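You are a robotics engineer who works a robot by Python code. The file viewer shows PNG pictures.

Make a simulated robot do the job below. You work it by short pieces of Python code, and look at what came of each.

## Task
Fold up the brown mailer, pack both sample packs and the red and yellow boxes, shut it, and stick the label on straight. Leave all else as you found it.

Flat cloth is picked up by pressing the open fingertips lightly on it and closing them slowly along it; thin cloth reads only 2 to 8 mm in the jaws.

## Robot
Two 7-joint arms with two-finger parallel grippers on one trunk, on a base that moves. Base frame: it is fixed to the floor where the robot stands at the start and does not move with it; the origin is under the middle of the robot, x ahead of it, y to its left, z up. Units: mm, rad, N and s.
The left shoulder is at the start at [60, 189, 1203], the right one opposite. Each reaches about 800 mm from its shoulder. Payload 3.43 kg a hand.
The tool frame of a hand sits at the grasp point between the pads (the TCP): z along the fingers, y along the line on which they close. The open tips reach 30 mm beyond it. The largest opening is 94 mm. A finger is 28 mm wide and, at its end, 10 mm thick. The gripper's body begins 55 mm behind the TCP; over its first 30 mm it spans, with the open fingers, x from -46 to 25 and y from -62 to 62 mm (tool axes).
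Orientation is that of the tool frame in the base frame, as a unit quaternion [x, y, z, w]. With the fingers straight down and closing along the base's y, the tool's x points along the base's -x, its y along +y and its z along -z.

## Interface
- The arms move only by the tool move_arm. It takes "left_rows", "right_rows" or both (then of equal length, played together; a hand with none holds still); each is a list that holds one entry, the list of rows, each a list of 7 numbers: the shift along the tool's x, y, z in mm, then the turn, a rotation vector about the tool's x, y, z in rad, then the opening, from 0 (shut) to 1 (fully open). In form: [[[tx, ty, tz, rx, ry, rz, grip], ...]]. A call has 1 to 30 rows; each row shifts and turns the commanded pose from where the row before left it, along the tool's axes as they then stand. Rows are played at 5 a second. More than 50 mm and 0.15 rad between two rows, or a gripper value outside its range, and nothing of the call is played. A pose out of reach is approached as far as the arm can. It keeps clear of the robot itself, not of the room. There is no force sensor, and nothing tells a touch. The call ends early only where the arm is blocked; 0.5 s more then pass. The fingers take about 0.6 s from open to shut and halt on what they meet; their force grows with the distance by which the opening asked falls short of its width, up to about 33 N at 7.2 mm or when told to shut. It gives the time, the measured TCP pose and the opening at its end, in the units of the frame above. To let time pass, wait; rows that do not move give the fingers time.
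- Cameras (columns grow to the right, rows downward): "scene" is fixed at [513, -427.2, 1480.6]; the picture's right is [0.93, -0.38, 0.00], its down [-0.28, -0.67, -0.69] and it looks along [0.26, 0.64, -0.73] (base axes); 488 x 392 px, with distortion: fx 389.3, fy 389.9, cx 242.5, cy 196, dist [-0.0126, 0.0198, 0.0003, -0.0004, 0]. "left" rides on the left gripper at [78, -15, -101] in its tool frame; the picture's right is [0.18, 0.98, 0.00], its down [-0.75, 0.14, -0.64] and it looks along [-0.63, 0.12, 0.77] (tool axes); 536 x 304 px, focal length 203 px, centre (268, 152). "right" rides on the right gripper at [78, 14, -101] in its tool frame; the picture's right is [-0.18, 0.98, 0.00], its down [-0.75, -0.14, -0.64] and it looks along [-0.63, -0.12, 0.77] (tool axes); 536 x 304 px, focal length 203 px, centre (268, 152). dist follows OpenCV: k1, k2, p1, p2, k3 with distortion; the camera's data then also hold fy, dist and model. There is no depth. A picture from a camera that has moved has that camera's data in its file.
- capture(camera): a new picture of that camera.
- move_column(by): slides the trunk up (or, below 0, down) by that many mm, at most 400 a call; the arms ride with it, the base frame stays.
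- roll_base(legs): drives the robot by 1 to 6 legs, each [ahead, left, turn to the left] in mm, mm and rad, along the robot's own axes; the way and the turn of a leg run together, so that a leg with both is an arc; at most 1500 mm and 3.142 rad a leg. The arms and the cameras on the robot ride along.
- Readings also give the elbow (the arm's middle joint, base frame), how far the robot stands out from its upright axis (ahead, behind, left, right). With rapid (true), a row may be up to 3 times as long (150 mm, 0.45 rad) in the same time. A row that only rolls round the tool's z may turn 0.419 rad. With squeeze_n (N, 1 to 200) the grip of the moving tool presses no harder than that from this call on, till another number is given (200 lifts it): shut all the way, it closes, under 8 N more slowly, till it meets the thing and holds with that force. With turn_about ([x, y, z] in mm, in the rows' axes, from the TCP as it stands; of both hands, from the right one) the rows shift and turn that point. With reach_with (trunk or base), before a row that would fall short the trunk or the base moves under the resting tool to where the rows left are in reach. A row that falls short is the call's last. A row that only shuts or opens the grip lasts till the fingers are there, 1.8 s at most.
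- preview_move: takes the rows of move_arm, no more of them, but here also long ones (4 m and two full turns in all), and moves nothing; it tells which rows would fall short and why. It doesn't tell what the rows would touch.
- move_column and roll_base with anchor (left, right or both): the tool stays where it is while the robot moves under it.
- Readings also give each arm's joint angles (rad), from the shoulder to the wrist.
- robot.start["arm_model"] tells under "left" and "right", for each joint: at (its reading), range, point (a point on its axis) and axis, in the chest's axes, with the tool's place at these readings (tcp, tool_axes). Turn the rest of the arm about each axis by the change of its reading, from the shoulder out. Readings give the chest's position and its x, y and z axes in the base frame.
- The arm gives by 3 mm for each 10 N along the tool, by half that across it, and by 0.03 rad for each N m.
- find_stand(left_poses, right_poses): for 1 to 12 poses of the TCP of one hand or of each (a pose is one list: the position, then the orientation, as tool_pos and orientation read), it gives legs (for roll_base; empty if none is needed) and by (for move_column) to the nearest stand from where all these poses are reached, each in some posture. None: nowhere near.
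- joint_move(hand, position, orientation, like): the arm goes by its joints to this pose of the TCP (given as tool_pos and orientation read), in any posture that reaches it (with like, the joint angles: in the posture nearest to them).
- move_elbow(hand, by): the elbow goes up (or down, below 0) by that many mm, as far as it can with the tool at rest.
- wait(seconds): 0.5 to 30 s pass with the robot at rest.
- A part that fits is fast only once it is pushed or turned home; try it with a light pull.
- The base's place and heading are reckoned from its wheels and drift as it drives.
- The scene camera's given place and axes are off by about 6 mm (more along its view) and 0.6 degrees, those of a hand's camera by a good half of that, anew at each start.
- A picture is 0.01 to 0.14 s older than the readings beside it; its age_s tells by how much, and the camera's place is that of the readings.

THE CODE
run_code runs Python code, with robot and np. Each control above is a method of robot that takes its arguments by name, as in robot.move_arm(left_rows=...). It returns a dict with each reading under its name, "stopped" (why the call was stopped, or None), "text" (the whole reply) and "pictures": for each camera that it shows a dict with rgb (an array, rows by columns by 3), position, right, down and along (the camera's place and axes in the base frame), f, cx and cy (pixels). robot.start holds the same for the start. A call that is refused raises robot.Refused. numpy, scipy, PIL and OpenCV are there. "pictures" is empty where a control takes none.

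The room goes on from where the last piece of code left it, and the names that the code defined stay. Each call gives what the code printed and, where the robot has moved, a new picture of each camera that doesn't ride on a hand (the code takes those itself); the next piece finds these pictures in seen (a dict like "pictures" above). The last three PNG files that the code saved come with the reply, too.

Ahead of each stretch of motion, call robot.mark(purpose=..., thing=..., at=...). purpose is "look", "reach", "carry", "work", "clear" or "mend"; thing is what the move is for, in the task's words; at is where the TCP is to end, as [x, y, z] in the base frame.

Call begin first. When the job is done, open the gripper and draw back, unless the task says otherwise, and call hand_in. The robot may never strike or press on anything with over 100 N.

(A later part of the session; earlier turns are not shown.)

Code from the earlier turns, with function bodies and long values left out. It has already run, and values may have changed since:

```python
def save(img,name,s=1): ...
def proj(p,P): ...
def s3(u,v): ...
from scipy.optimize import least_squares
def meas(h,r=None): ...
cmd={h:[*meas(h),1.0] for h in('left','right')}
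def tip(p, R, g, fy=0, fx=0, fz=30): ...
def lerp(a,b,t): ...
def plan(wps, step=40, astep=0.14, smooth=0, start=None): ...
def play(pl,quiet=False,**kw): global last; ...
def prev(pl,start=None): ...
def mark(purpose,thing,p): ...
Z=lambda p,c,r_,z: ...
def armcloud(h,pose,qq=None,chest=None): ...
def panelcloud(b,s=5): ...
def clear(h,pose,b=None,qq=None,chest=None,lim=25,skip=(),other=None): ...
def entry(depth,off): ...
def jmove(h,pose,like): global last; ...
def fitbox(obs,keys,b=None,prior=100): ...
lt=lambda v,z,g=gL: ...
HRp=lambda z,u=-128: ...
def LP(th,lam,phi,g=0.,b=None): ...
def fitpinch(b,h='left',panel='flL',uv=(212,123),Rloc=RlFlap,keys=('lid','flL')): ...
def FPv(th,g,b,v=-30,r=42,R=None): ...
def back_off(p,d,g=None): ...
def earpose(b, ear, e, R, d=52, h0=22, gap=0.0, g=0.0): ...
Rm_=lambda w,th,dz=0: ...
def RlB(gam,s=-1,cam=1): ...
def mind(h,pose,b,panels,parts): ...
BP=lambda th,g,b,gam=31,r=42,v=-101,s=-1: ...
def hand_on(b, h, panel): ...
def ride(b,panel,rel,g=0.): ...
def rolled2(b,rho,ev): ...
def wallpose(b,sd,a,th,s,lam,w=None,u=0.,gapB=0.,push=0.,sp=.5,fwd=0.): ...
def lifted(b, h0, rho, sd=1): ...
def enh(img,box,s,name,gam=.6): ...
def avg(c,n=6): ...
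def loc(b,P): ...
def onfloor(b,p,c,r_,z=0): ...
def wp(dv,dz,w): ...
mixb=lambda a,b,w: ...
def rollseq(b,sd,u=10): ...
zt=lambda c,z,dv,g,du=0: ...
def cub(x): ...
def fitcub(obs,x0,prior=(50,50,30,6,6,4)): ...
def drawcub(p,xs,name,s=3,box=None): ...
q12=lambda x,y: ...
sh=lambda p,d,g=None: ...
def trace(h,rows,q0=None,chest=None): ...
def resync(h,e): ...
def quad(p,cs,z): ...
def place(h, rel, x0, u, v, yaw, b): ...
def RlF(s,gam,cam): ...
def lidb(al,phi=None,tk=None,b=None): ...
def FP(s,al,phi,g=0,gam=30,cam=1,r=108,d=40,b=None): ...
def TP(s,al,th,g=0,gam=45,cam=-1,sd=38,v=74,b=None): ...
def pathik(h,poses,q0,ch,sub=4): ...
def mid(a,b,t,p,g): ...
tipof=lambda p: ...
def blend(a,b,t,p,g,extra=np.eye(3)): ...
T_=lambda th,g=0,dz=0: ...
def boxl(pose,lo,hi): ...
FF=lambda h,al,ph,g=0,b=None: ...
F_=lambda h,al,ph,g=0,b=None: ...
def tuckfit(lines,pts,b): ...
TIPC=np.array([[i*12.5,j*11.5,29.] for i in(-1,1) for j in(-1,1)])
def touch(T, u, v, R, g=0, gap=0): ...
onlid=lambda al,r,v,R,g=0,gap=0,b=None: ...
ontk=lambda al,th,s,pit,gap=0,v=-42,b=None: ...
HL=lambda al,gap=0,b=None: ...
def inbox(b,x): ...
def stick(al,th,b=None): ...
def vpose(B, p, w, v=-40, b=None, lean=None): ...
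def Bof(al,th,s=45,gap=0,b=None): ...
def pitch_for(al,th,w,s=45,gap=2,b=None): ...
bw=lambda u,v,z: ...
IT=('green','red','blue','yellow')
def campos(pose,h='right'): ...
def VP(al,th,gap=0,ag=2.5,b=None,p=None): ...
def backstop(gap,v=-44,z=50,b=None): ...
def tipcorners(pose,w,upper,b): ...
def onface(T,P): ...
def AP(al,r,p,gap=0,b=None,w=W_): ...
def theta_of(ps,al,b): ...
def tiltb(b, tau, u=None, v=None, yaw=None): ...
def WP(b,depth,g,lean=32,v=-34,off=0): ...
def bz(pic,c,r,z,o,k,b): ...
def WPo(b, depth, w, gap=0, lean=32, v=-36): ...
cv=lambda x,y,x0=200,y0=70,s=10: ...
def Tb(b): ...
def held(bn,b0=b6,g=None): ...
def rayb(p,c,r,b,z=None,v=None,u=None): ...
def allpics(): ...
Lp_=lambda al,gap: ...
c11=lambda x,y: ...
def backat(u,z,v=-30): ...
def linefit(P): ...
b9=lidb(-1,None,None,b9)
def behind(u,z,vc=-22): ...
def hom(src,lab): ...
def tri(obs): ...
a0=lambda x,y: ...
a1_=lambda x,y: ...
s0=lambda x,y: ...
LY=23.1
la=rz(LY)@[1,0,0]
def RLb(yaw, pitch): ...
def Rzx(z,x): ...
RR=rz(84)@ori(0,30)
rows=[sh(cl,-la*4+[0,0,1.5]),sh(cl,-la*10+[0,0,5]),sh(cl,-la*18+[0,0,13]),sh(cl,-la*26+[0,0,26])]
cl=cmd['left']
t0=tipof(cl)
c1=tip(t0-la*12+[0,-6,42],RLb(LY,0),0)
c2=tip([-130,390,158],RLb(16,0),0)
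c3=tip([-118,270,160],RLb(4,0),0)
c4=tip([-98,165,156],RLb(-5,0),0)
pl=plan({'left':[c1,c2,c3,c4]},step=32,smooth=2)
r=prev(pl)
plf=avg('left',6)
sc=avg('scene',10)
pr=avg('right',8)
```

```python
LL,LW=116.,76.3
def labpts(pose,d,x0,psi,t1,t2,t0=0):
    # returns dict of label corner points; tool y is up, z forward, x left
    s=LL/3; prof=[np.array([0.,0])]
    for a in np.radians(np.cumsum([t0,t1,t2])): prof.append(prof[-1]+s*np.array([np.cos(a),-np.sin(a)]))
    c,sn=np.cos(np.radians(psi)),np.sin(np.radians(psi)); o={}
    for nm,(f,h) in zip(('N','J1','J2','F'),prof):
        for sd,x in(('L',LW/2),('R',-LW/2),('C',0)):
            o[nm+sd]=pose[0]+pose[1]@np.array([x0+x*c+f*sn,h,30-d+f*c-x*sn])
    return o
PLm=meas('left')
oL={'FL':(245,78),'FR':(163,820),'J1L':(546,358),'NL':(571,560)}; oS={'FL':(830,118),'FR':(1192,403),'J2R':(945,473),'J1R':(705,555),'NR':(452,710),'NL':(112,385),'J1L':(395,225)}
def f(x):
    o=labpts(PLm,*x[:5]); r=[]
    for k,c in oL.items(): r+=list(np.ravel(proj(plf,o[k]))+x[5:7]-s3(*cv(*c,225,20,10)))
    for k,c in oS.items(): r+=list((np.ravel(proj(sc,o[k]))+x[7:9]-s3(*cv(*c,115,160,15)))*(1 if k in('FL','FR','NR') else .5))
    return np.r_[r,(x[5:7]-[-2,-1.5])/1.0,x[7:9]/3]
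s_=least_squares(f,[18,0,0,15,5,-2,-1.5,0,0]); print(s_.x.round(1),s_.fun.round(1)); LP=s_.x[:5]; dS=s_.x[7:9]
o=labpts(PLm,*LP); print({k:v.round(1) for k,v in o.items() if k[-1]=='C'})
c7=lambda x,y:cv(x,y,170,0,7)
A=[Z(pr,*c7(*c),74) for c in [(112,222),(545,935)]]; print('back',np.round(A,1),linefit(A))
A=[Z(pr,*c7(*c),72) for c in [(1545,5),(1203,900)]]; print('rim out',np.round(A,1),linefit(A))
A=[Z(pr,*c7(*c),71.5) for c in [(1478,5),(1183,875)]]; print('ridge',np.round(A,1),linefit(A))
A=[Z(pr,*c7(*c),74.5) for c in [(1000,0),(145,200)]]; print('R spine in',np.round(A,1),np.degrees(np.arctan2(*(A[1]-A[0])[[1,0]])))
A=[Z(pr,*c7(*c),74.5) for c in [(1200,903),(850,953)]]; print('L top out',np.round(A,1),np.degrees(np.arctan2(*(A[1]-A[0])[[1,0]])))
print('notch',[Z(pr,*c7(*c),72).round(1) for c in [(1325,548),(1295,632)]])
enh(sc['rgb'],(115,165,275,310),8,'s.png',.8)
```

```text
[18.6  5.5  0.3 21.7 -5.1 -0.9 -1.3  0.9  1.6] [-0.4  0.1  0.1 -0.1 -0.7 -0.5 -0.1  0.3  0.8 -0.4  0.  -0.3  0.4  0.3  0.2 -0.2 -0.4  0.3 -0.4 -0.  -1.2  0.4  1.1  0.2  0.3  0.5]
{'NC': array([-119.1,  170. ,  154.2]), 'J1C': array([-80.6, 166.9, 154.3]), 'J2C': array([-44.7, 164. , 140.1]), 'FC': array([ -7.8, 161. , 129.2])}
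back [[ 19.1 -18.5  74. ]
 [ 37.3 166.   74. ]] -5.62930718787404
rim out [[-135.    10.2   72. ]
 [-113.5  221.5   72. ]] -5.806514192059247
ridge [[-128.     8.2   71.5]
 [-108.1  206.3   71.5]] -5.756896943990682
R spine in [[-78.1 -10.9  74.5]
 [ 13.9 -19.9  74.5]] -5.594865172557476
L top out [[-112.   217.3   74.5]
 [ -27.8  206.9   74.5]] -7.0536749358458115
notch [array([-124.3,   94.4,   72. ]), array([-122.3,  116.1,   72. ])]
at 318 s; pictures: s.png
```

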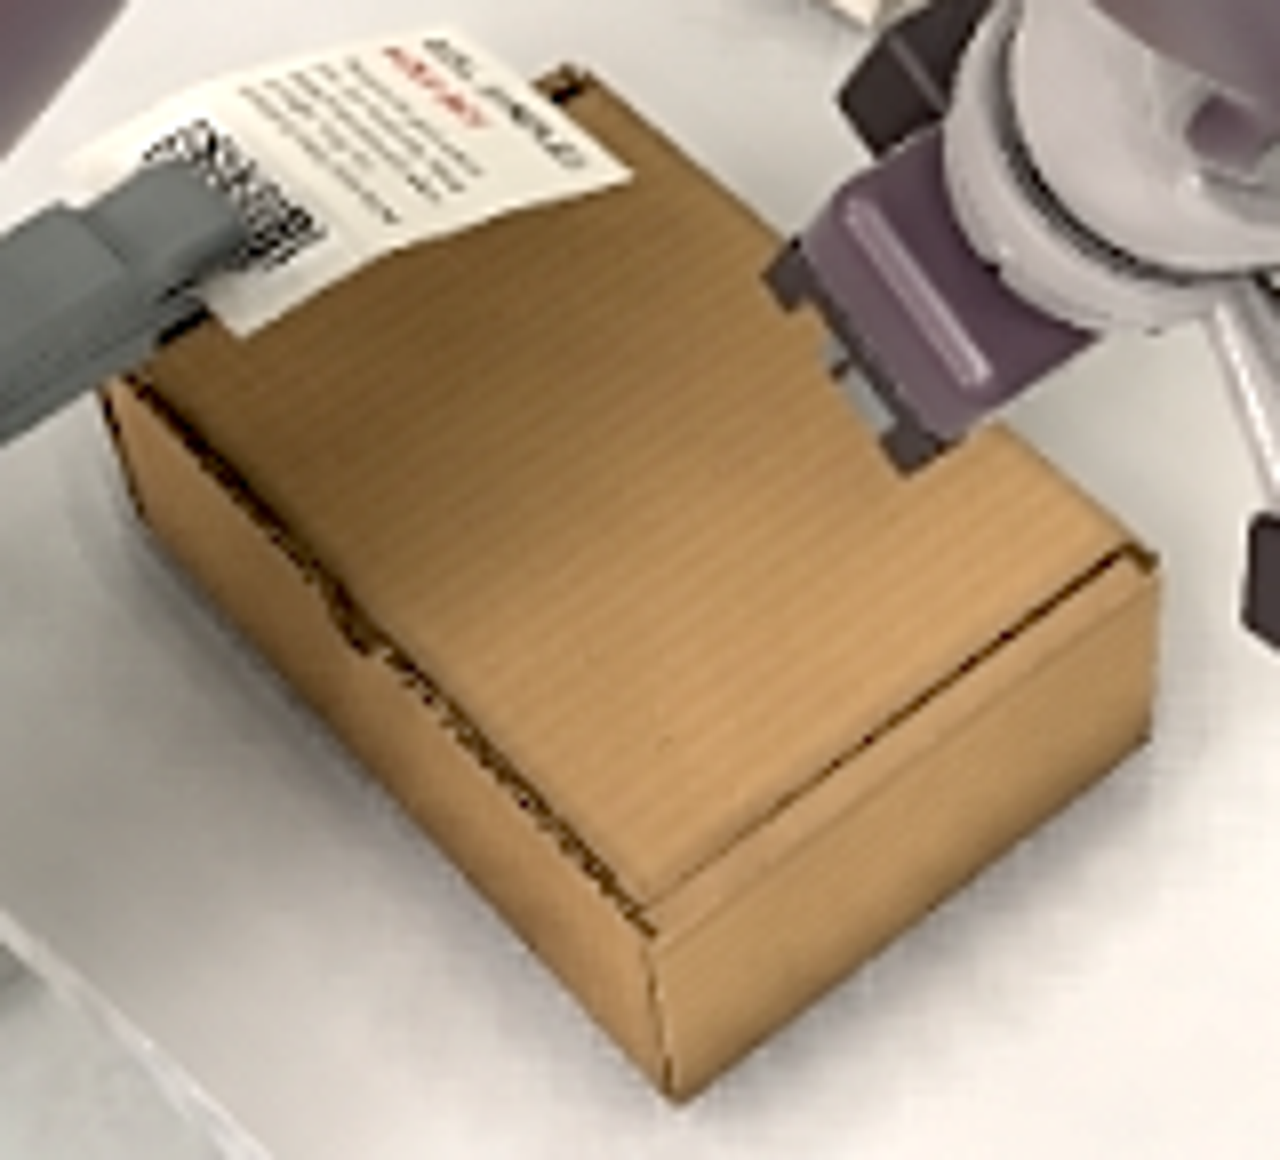

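```python
bL=dict(b9); bL.update(u=-45.5,v=98,yaw=-5.7,front=88.5,back=90); bL=lidb(-1,None,None,bL); TL=Tb(bL)
def farat(u,v,z,pitch,yaw=-5.7,LP_=None):
    LP_=LP if LP_ is None else LP_
    ps=[np.zeros(3),RLb(yaw-LP_[2],pitch),0]; o=labpts(ps,*LP_); return sh(ps,(TL@[u,v,z,1])[:3]-o['FC'])
EL=np.array([-3.1,-2.,-1.9])
hv=farat(58,-20.4,74+10,4); print(tipof(hv).round(1),inbox(bL,tipof(hv)).round(1))
cl=cmd['left']; mid=sh(lerp(cl,hv,.7),[0,0,6])
pl=plan({'left':[sh(mid,-EL*.7),sh(hv,-EL)]},step=22,smooth=1); r=prev(pl); assert 'every row' in r['text']
print(clear('left',hv,bL,skip=IT,other=armcloud('right',cmd['right'])))
mark('carry','label',hv[0]); play(pl)
plf=avg('left',6); pr=avg('right',8); sc=avg('scene',10)
save(plf['rgb'],'left.png',3); enh(pr['rgb'],(170,0,400,165),7,'c.png',.9); enh(sc['rgb'],(115,165,275,310),8,'s.png',.9)
```

```text
[-81.   75.4 115.8] [-33.1 -26.  115.8]
5 rows: every row is in reach

left tcp [-110.3   79.4  117.3] err [-2.6 -1.2 -2.5] rot [ 0.3 -0.4  0.3] w 0.2 q [-0.71  0.79  1.3   1.11  0.61 -1.55 -1.54]
right tcp [-34.2   0.8 174.7] err [-3.8 -4.2  0.7] rot [-0.2  0.3  0. ] w 0.0 q [-0.03  0.95  0.01  1.57 -2.31 -0.73  1.03]
at 320 s; pictures: scene, left.png, c.png, s.png
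```

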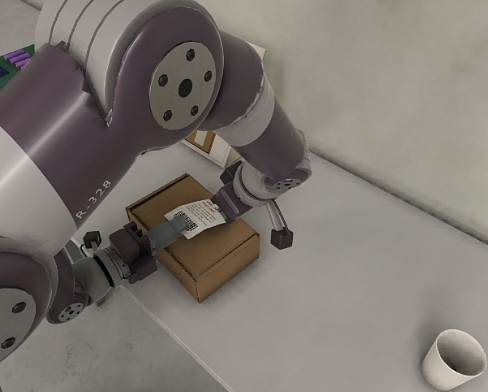

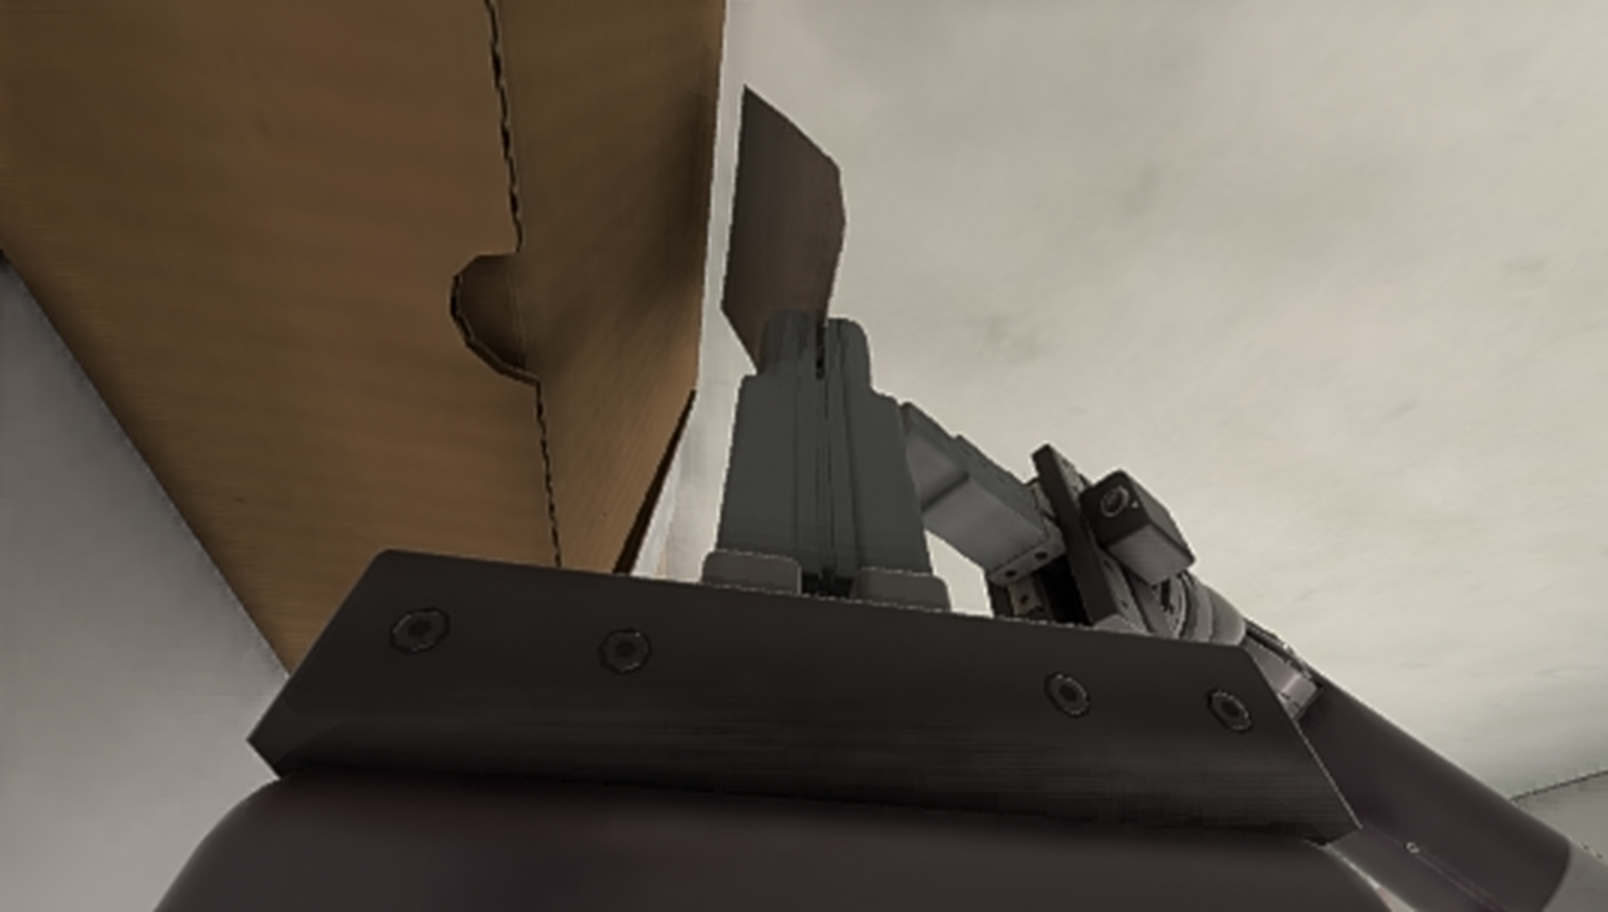

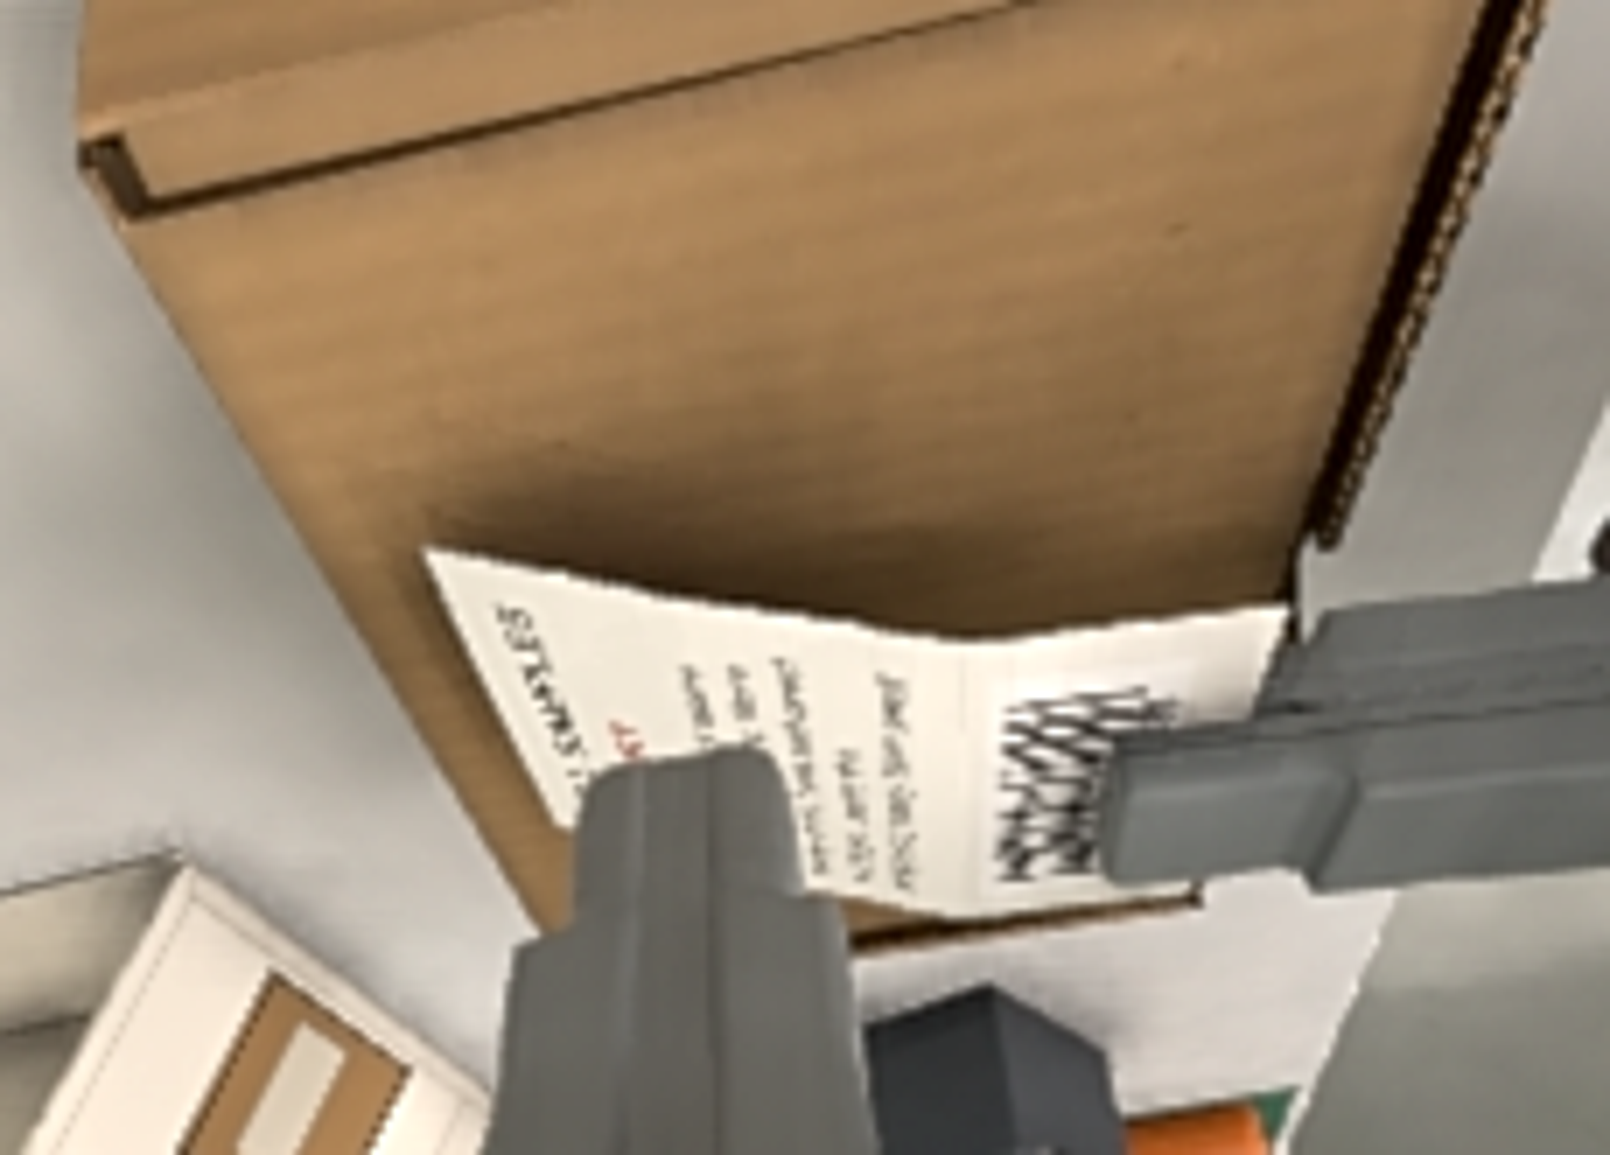

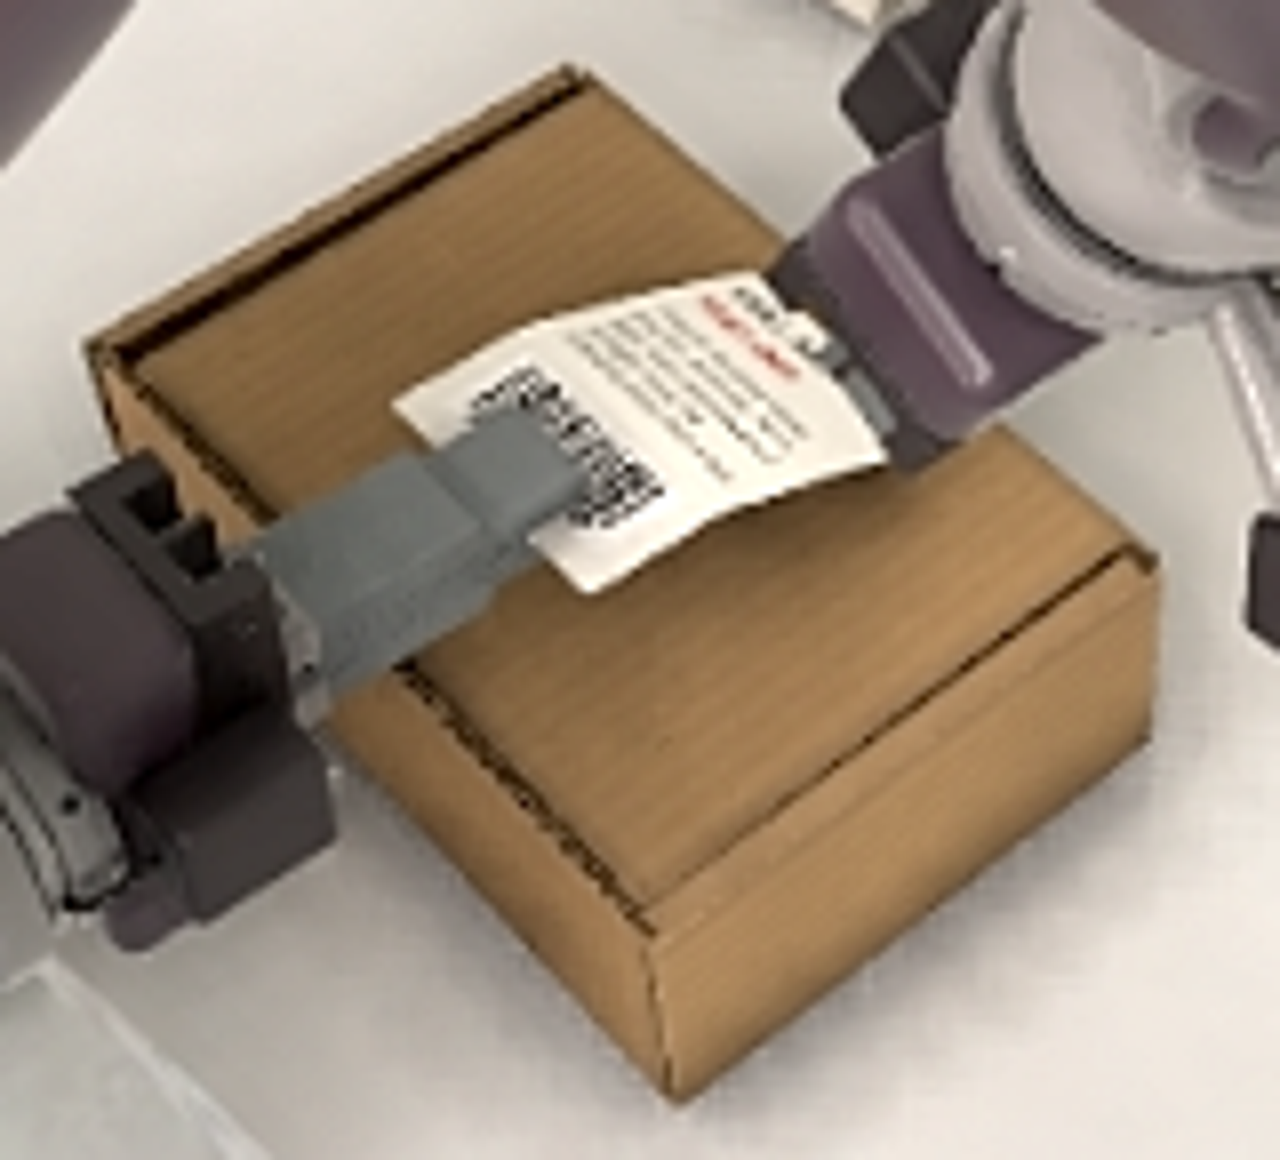

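```python
PLm=meas('left'); o=labpts(PLm,*LP); print({k:inbox(bL,v).round(1) for k,v in o.items() if k[-1]!='C'})
c8=lambda x,y:cv(x,y,115,165,8)
for z in (82,85): 
    A=[Z(pr,*c7(*c),z) for c in [(422,545),(557,828)]]; print('R far edge',z,[inbox(bL,a).round(1) for a in A],linefit(A))
A=[Z(pr,*c7(*c),114) for c in [(968,641),(950,917)]]; print('R J1',[inbox(bL,a).round(1) for a in A],linefit(A))
A=[Z(pr,*c7(*c),116.5) for c in [(1290,603),(1255,712)]]; print('R near',[inbox(bL,a).round(1) for a in A],linefit(A))
A=[Z(pr,*c7(*c),74) for c in [(115,225),(545,935)]]; print('R back',[inbox(bL,a).round(1) for a in A],linefit(A))
A=[Z(sc,*c8(*c),116.5) for c in [(588,593),(392,403)]]; print('S near',[inbox(bL,a).round(1) for a in A],linefit(A))
A=[Z(sc,*c8(*c),83) for c in [(886,460),(752,270)]]; print('S far',[inbox(bL,a).round(1) for a in A],linefit(A))
A=[Z(sc,*c8(*c),73) for c in [(1158,555),(588,72)]]; print('S back',[inbox(bL,a).round(1) for a in A],linefit(A))
A=[Z(sc,*c8(*c),72) for c in [(655,935),(92,350)]]; print('S front',[inbox(bL,a).round(1) for a in A],linefit(A))
oR={'FR':(422,545),'J1R':(968,641),'NR':(1290,603),'J1L':(950,917)}; oS={'NL':(392,403),'NR':(588,593),'FR':(886,460),'FL':(752,270),'J1L':(530,322),'J1R':(712,518)}
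oL={'FL':(745,85),'FR':(722,308),'J1L':(838,168),'NL':(846,228)}
def f(x):
    o=labpts(PLm,*x[:5]); r=[]
    for k,c in oL.items(): r+=list(np.ravel(proj(plf,o[k]))+x[5:7]-s3(*c))
    for k,c in oS.items(): r+=list((np.ravel(proj(sc,o[k]))+x[7:9]-s3(*c8(*c)))*(1 if k in('NL','FR','NR') else .5))
    for k,c in oR.items(): r+=list((np.ravel(proj(pr,o[k]))+x[9:11]-s3(*c7(*c)))*(1 if k in('FR','NR') else .5))
    return np.r_[r,(x[5:7]-[-2,-1.5])/1.0,x[7:9]/3,x[9:11]/2]
s_=least_squares(f,[*LP,-2,-1.5,0,0,0,0]); print(s_.x.round(1),s_.fun.round(1))
o=labpts(PLm,*s_.x[:5]); print({k:inbox(bL,v).round(1) for k,v in o.items() if k[-1]=='C'})
```

```text
{'NL': array([-51.5,  18.7, 116.8]), 'NR': array([-51.1, -57.6, 116.4]), 'J1L': array([-12.9,  18.9, 114.3]), 'J1R': array([-12.5, -57.4, 113.9]), 'J2L': array([22.1, 19.2, 97.8]), 'J2R': array([ 22.5, -57.1,  97.3]), 'FL': array([58.3, 19.4, 84.4]), 'FR': array([ 58.7, -56.9,  84. ])}
R far edge 82 [array([ 57.3, -61.6,  82. ]), array([58.3, 17.3, 82. ])] -6.427060909624314
R far edge 85 [array([ 56.2, -64.8,  85. ]), array([57.2, 12.4, 85. ])] -6.427060909624315
R J1 [array([-12.9, -62.3, 114. ]), array([-11.1,  15.4, 114. ])] -7.023680135976219
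R near [array([-51.1, -61.9, 116.5]), array([-51.6, -38.8, 116.5])] -4.500669228701746
R back [array([  75.8, -109.6,   74. ]), array([75.7, 75.5, 74. ])] -5.67042919071108
S near [array([-51.5, -61.8, 116.5]), array([-51.4,  13.4, 116.5])] -5.7382088079856315
S far [array([ 39.6, -57.3,  83. ]), array([55.8, 13.7, 83. ])] -18.563672431365323
S back [array([  73.7, -118.2,   73. ]), array([ 75.5, 110.2,  73. ])] -6.16378631955356
S front [array([ -80.7, -116.7,   72. ]), array([-80.7, 115.8,  72. ])] -5.706687945469455
[ 17.8   4.1  -0.1  36.  -30.   -0.1  -2.3  -1.3   1.9  -0.2  -1.8] [-0.6  0.6 -0.3  0.3 -0.5 -0.3 -0.4  0.2 -2.1  0.4 -1.9  0.8  5.5 -1.8 -1.2  0.5 -1.3  0.5 -0.2 -0.2  2.   0.2 -0.7  0.2 -1.7  0.4  0.2 -0.5  1.9
 -0.8 -0.4  0.6 -0.1 -0.9]
{'NC': array([-50.5, -20.9, 116.5]), 'J1C': array([-11.9, -21. , 114.1]), 'J2C': array([ 17.9, -20.9,  89.4]), 'FC': array([ 56. , -21. ,  82.9])}
at 320 s; pictures: none, as the robot has not moved
```

```python
Pm,Rm=meas('left'); EL=Pm-cmd['left'][0]; tb=inbox(bL,Pm+Rm[:,2]*30); print(tb.round(1),EL.round(1))
YL=-5.7-LP[2]+0.4; vL=tb[1]+2.2
def lt(u,z,pitch,g=0): return sh(tip((TL@[u,vL,z,1])[:3],RLb(YL,pitch),g),-EL)
rows=[lt(-33.2,111,4),lt(-33.3,107,4.2),lt(-33.6,103,4.7),lt(-35.2,97,6.2),lt(-36.8,91,8.2),lt(-37.8,86,10)]
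pl={'left':rows}; r=prev(pl); assert 'every row' in r['text']
print(clear('left',sh(rows[-1],EL),bL,skip=IT,lim=8))
mark('carry','label',rows[-1][0]); play(pl)
plf=avg('left',6); pr=avg('right',8); sc=avg('scene',10)
save(plf['rgb'],'left.png',3); enh(pr['rgb'],(170,0,400,165),7,'c.png',.9); enh(sc['rgb'],(115,165,275,310),8,'s.png',.9)
Pm,Rm=meas('left'); print(inbox(bL,Pm+Rm[:,2]*30).round(1))
```

```text
[-32.7 -24.9 115.4] [-2.6 -1.2 -2.5]
6 rows: every row is in reach
finger-front 5, finger-lid 4, finger-tuck 7
left tcp [-113.8   85.    91.4] err [-1.6  1.8 -2.3] rot [ 0.2 -0.2  0.2] w 0.2 q [-0.7   0.82  1.28  1.12  0.61 -1.46 -1.53]
right tcp [-34.2   1.  174.7] err [-3.8 -4.   0.7] rot [-0.2  0.3  0. ] w 0.0 q [-0.03  0.95  0.01  1.57 -2.31 -0.73  1.03]
[-37.1 -19.5  86.3]
at 321 s; pictures: scene, left.png, c.png, s.png
```

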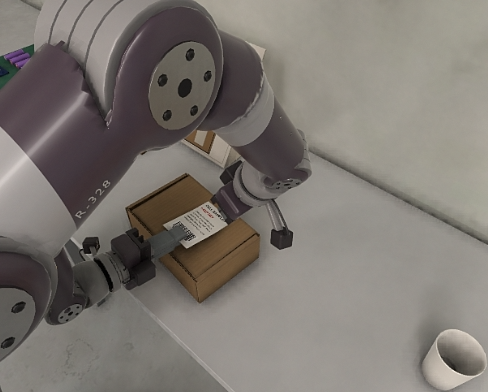

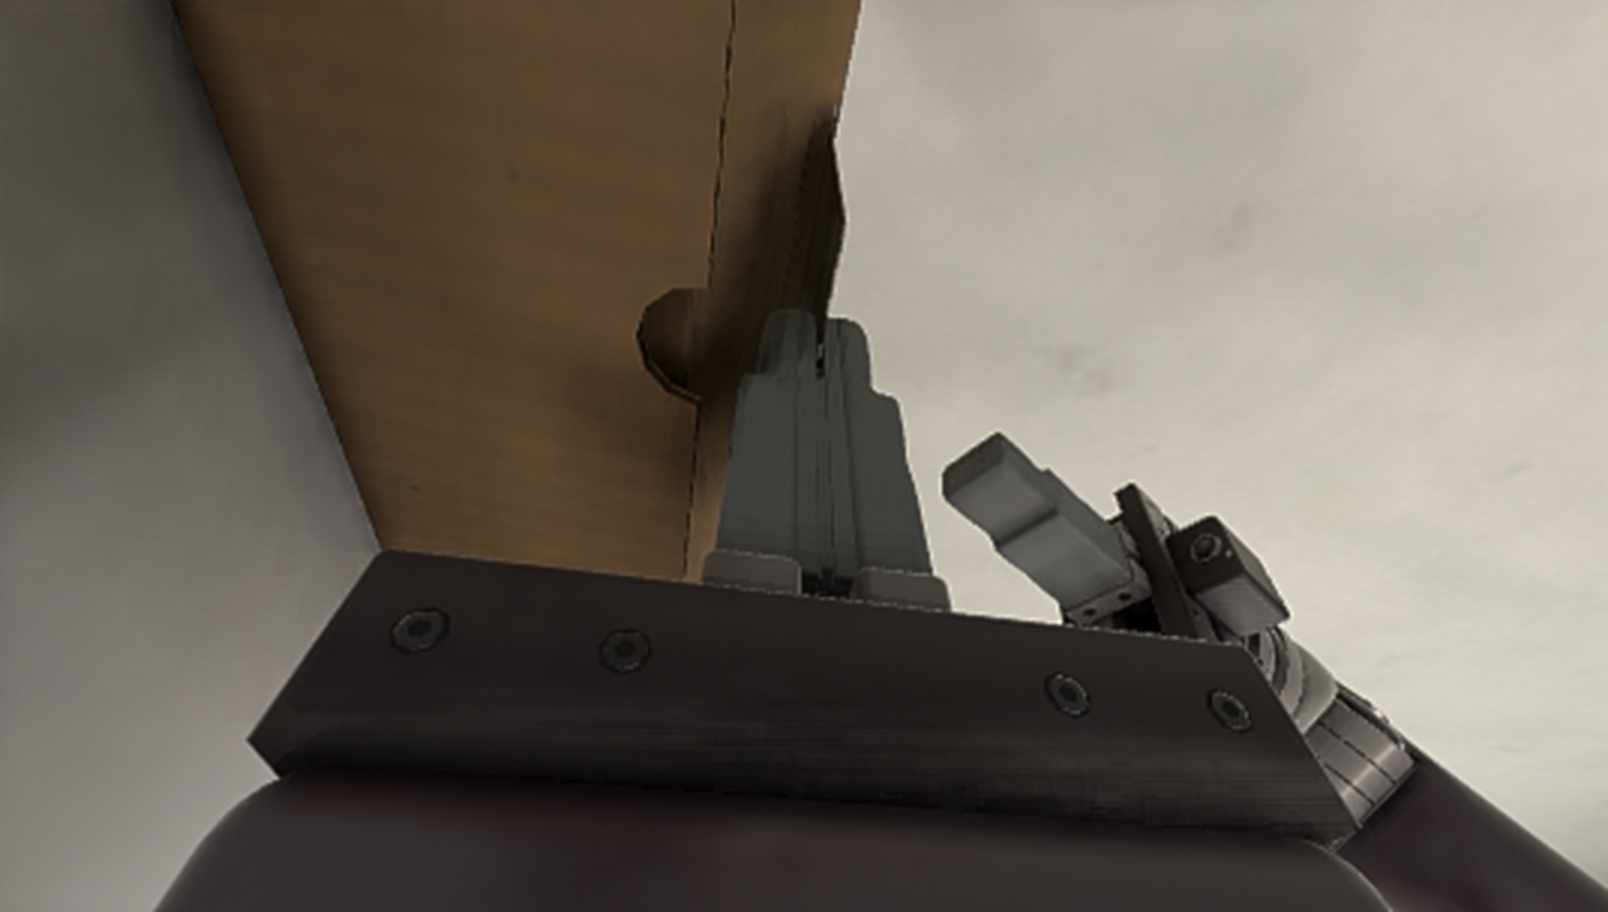

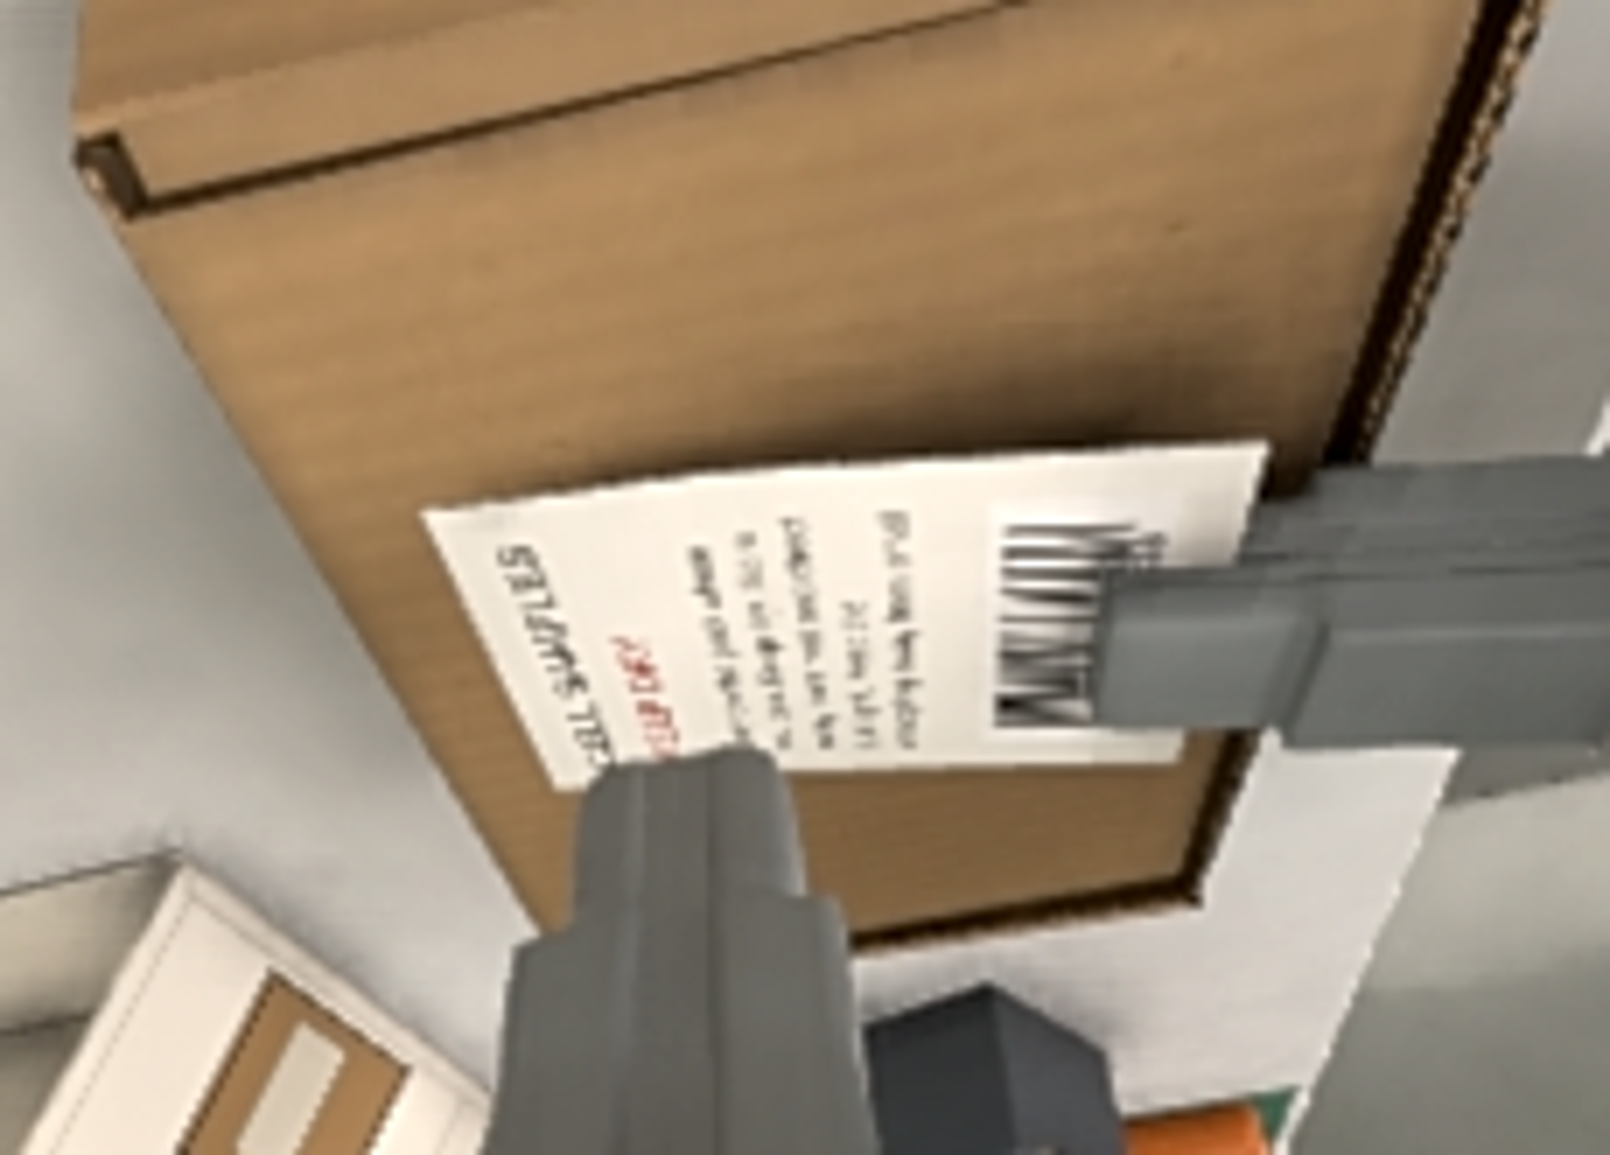

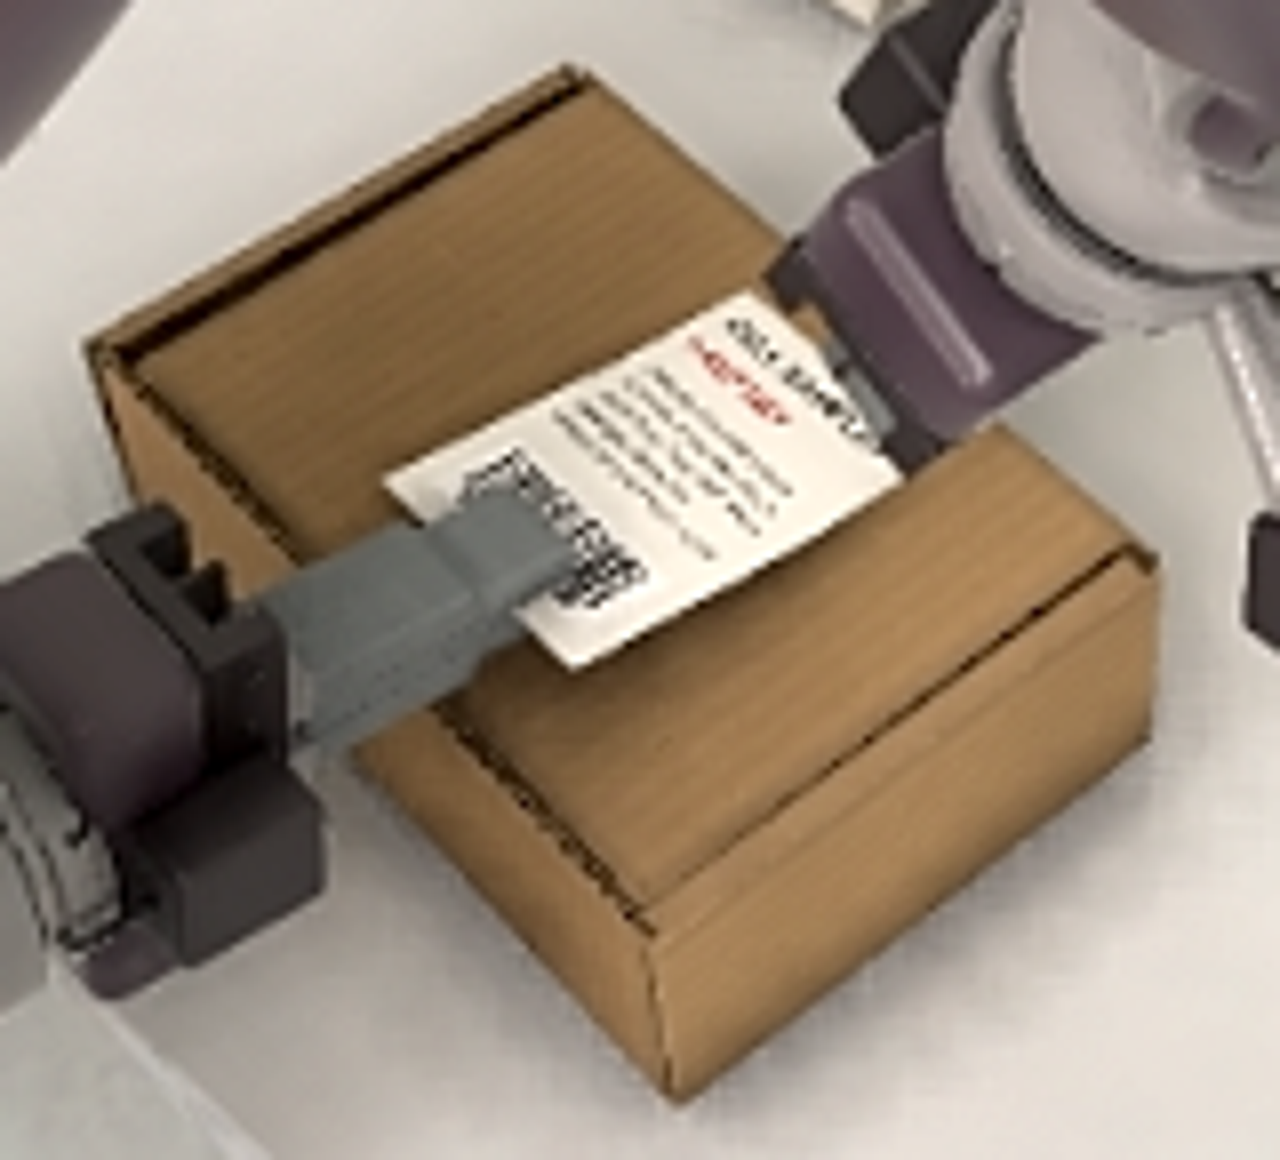

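```python
A=[Z(pr,*c7(*c),74.6) for c in [(418,510),(555,792)]]; print('R far edge',[inbox(bL,a).round(1) for a in A],linefit(A))
B=[Z(pr,*c7(*c),89.3) for c in [(1270,439),(1175,764)]]; print('R near',[inbox(bL,a).round(1) for a in B],linefit(B))
for a,b_ in zip(A,B): print('side',np.degrees(np.arctan2(*(a-b_)[[1,0]])))
A=[Z(pr,*c7(*c),74) for c in [(113,225),(545,935)]]; print('R back',[inbox(bL,a).round(1) for a in A],linefit(A))
B=[Z(sc,*c8(*c),89.3) for c in [(574,672),(381,477)]]; print('S near',[inbox(bL,a).round(1) for a in B],linefit(B))
a=Z(sc,*c8(750,290),74.6); print(inbox(bL,a).round(1),np.degrees(np.arctan2(*(a-B[1])[[1,0]])))
print(TIPC)
```

```text
R far edge [array([ 58. , -60.3,  74.6]), array([57.9, 16.5, 74.6])] -5.642109892704699
R near [array([-55.7, -59. ,  89.3]), array([-55.2,  18.7,  89.3])] -6.013880099359869
side -6.339210826242279
side -6.805950756412767
R back [array([  75.9, -109.5,   74. ]), array([75.6, 75.6, 74. ])] -5.6088698082676665
S near [array([-57.1, -59.5,  89.3]), array([-56.5,  17.5,  89.3])] -6.168461088410934
[55.5 14.9 74.6] -7.061373461148966
[[-12.5 -11.5  29. ]
 [-12.5  11.5  29. ]
 [ 12.5 -11.5  29. ]
 [ 12.5  11.5  29. ]]
at 321 s; pictures: none, as the robot has not moved
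```

```python
ER=np.array([-3.8,-3.4,1.6])
lidz=lambda u: 74.3+(u-76)*3.0/148
def dab(u,h,v=-21): return sh(tip((TL@[u,v,lidz(u)+h,1])[:3],RR,0,fx=12.5,fz=29.5),-ER)
pl=plan({'right':[dab(37,30,-28),dab(38,9)]},step=24,smooth=1); pl['right']+=[dab(38,3),dab(38,0),dab(38,-2.5)]
r=prev(pl); assert 'every row' in r['text']
print(clear('right',dab(38,0),None,skip=IT,other=armcloud('left',cmd['left'])))
mark('work','label',pl['right'][-1][0]); play(pl)
Pm,Rm=meas('right'); print(inbox(bL,Pm+Rm@[12.5,0,29.5]).round(1))
plf=avg('left',4); pr=avg('right',4)
save(plf['rgb'],'left.png',3); save(pr['rgb'],'right.png',3)
```

```text
8 rows: every row is in reach

left tcp [-114.    85.1   91.7] err [-1.8  1.9 -2. ] rot [ 0.2 -0.2  0.2] w 0.2 q [-0.71  0.82  1.28  1.12  0.61 -1.46 -1.53]
right tcp [-10.3  70.  105.6] err [-3.9 -2.8  4.4] rot [-0.2  0.1  0.1] w 0.0 q [-0.16  1.19  0.    1.32 -2.26 -0.67  1.12]
[ 37.7 -20.6  73.8]
at 323 s; pictures: scene, left.png, right.png
```

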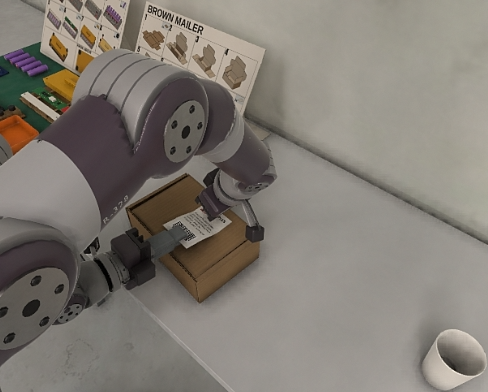

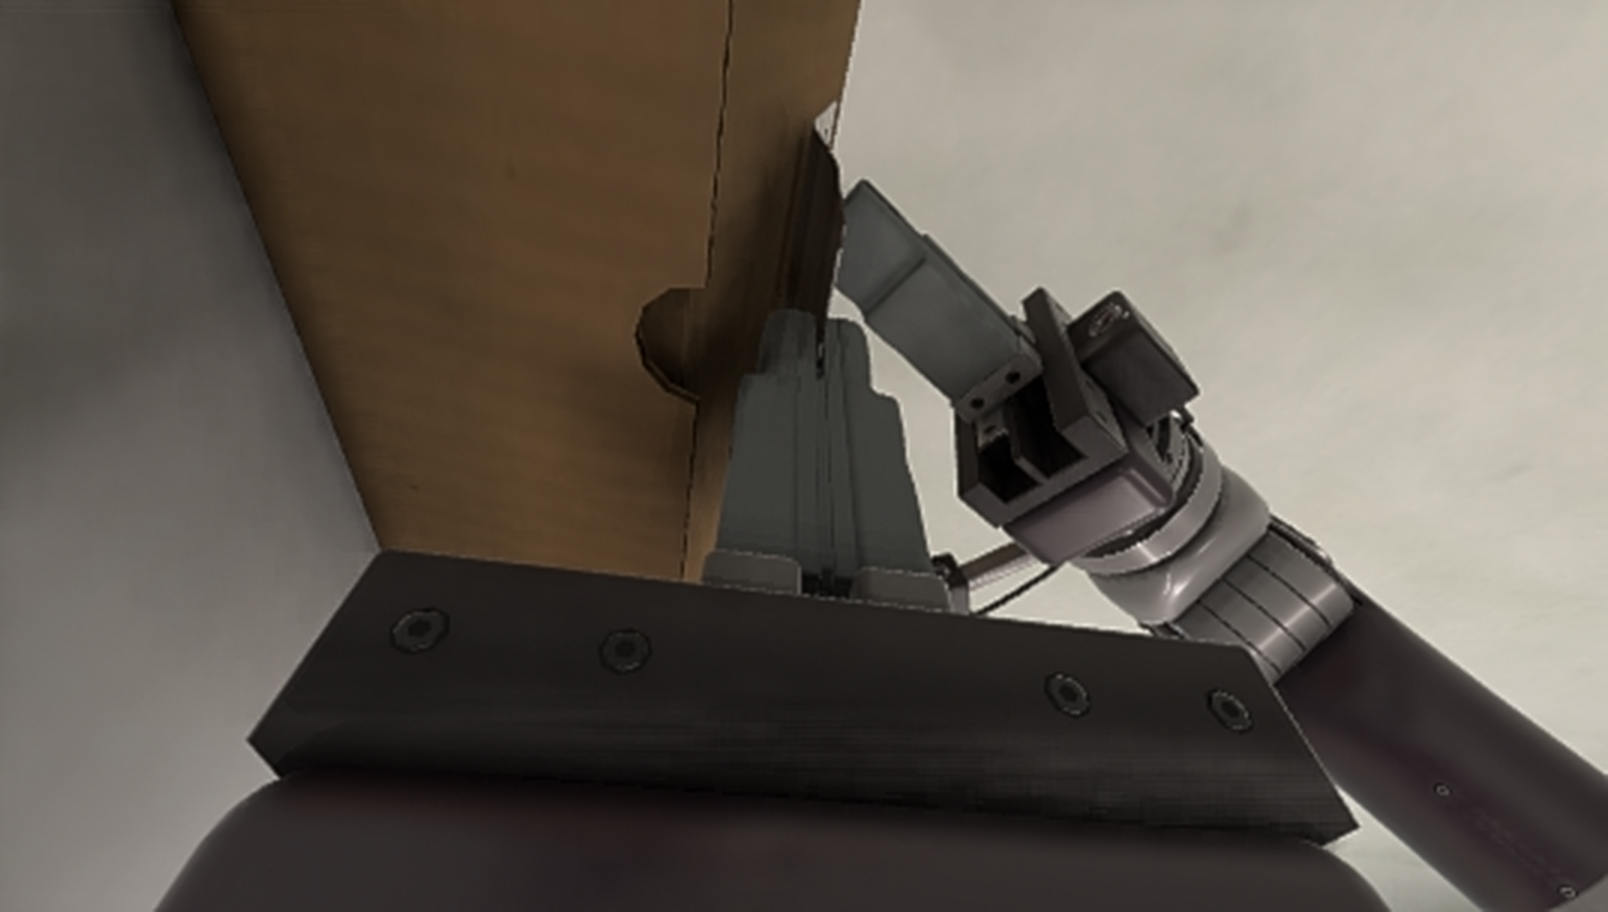

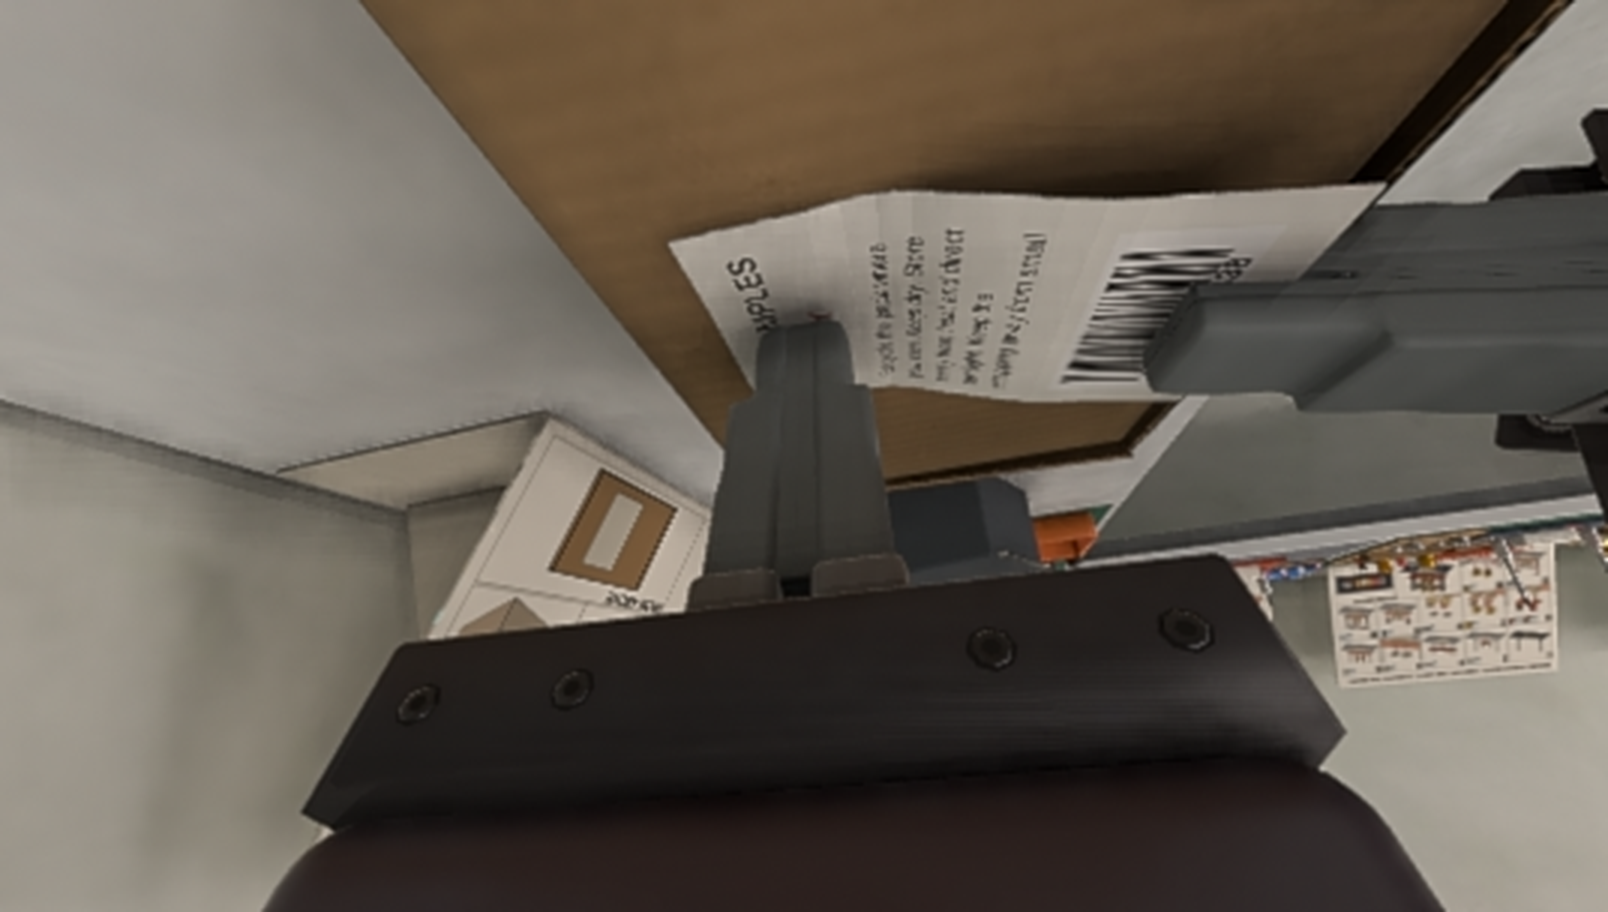

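```python
cl=cmd['left']; fL=TL[:3,0]; zt=cl[1][:,2]; yt=cl[1][:,1]
def lo(back,up,g): return [cl[0]-zt*back+yt*up,cl[1],g]
rows=[lo(0,2.2,6/94),lo(0,2.6,6/94),lo(6,2.6,6/94),lo(16,2.6,6/94),lo(30,2.6,7/94),lo(50,4,10/94),lo(68,10,14/94)]
pl={'left':rows}; r=prev(pl); assert 'every row' in r['text']
mark('clear','label',rows[-1][0]); play(pl)
plf=avg('left',4); pr=avg('right',4); sc=avg('scene',6)
save(plf['rgb'],'left.png',3); save(pr['rgb'],'right.png',3); enh(sc['rgb'],(115,165,275,310),8,'s.png',.9)
```

```text
7 rows: every row is in reach
left tcp [-178.6   91.2  112.7] err [-1.5  1.6 -2.6] rot [0.2 0.  0. ] w 14.3 q [-0.89  0.74  1.28  1.38  0.78 -1.57 -1.4 ]
right tcp [-10.2  70.  105.5] err [-3.8 -2.8  4.3] rot [-0.2  0.1  0.1] w 0.0 q [-0.16  1.2   0.02  1.31 -2.26 -0.67  1.12]
at 325 s; pictures: scene, left.png, right.png, s.png
```

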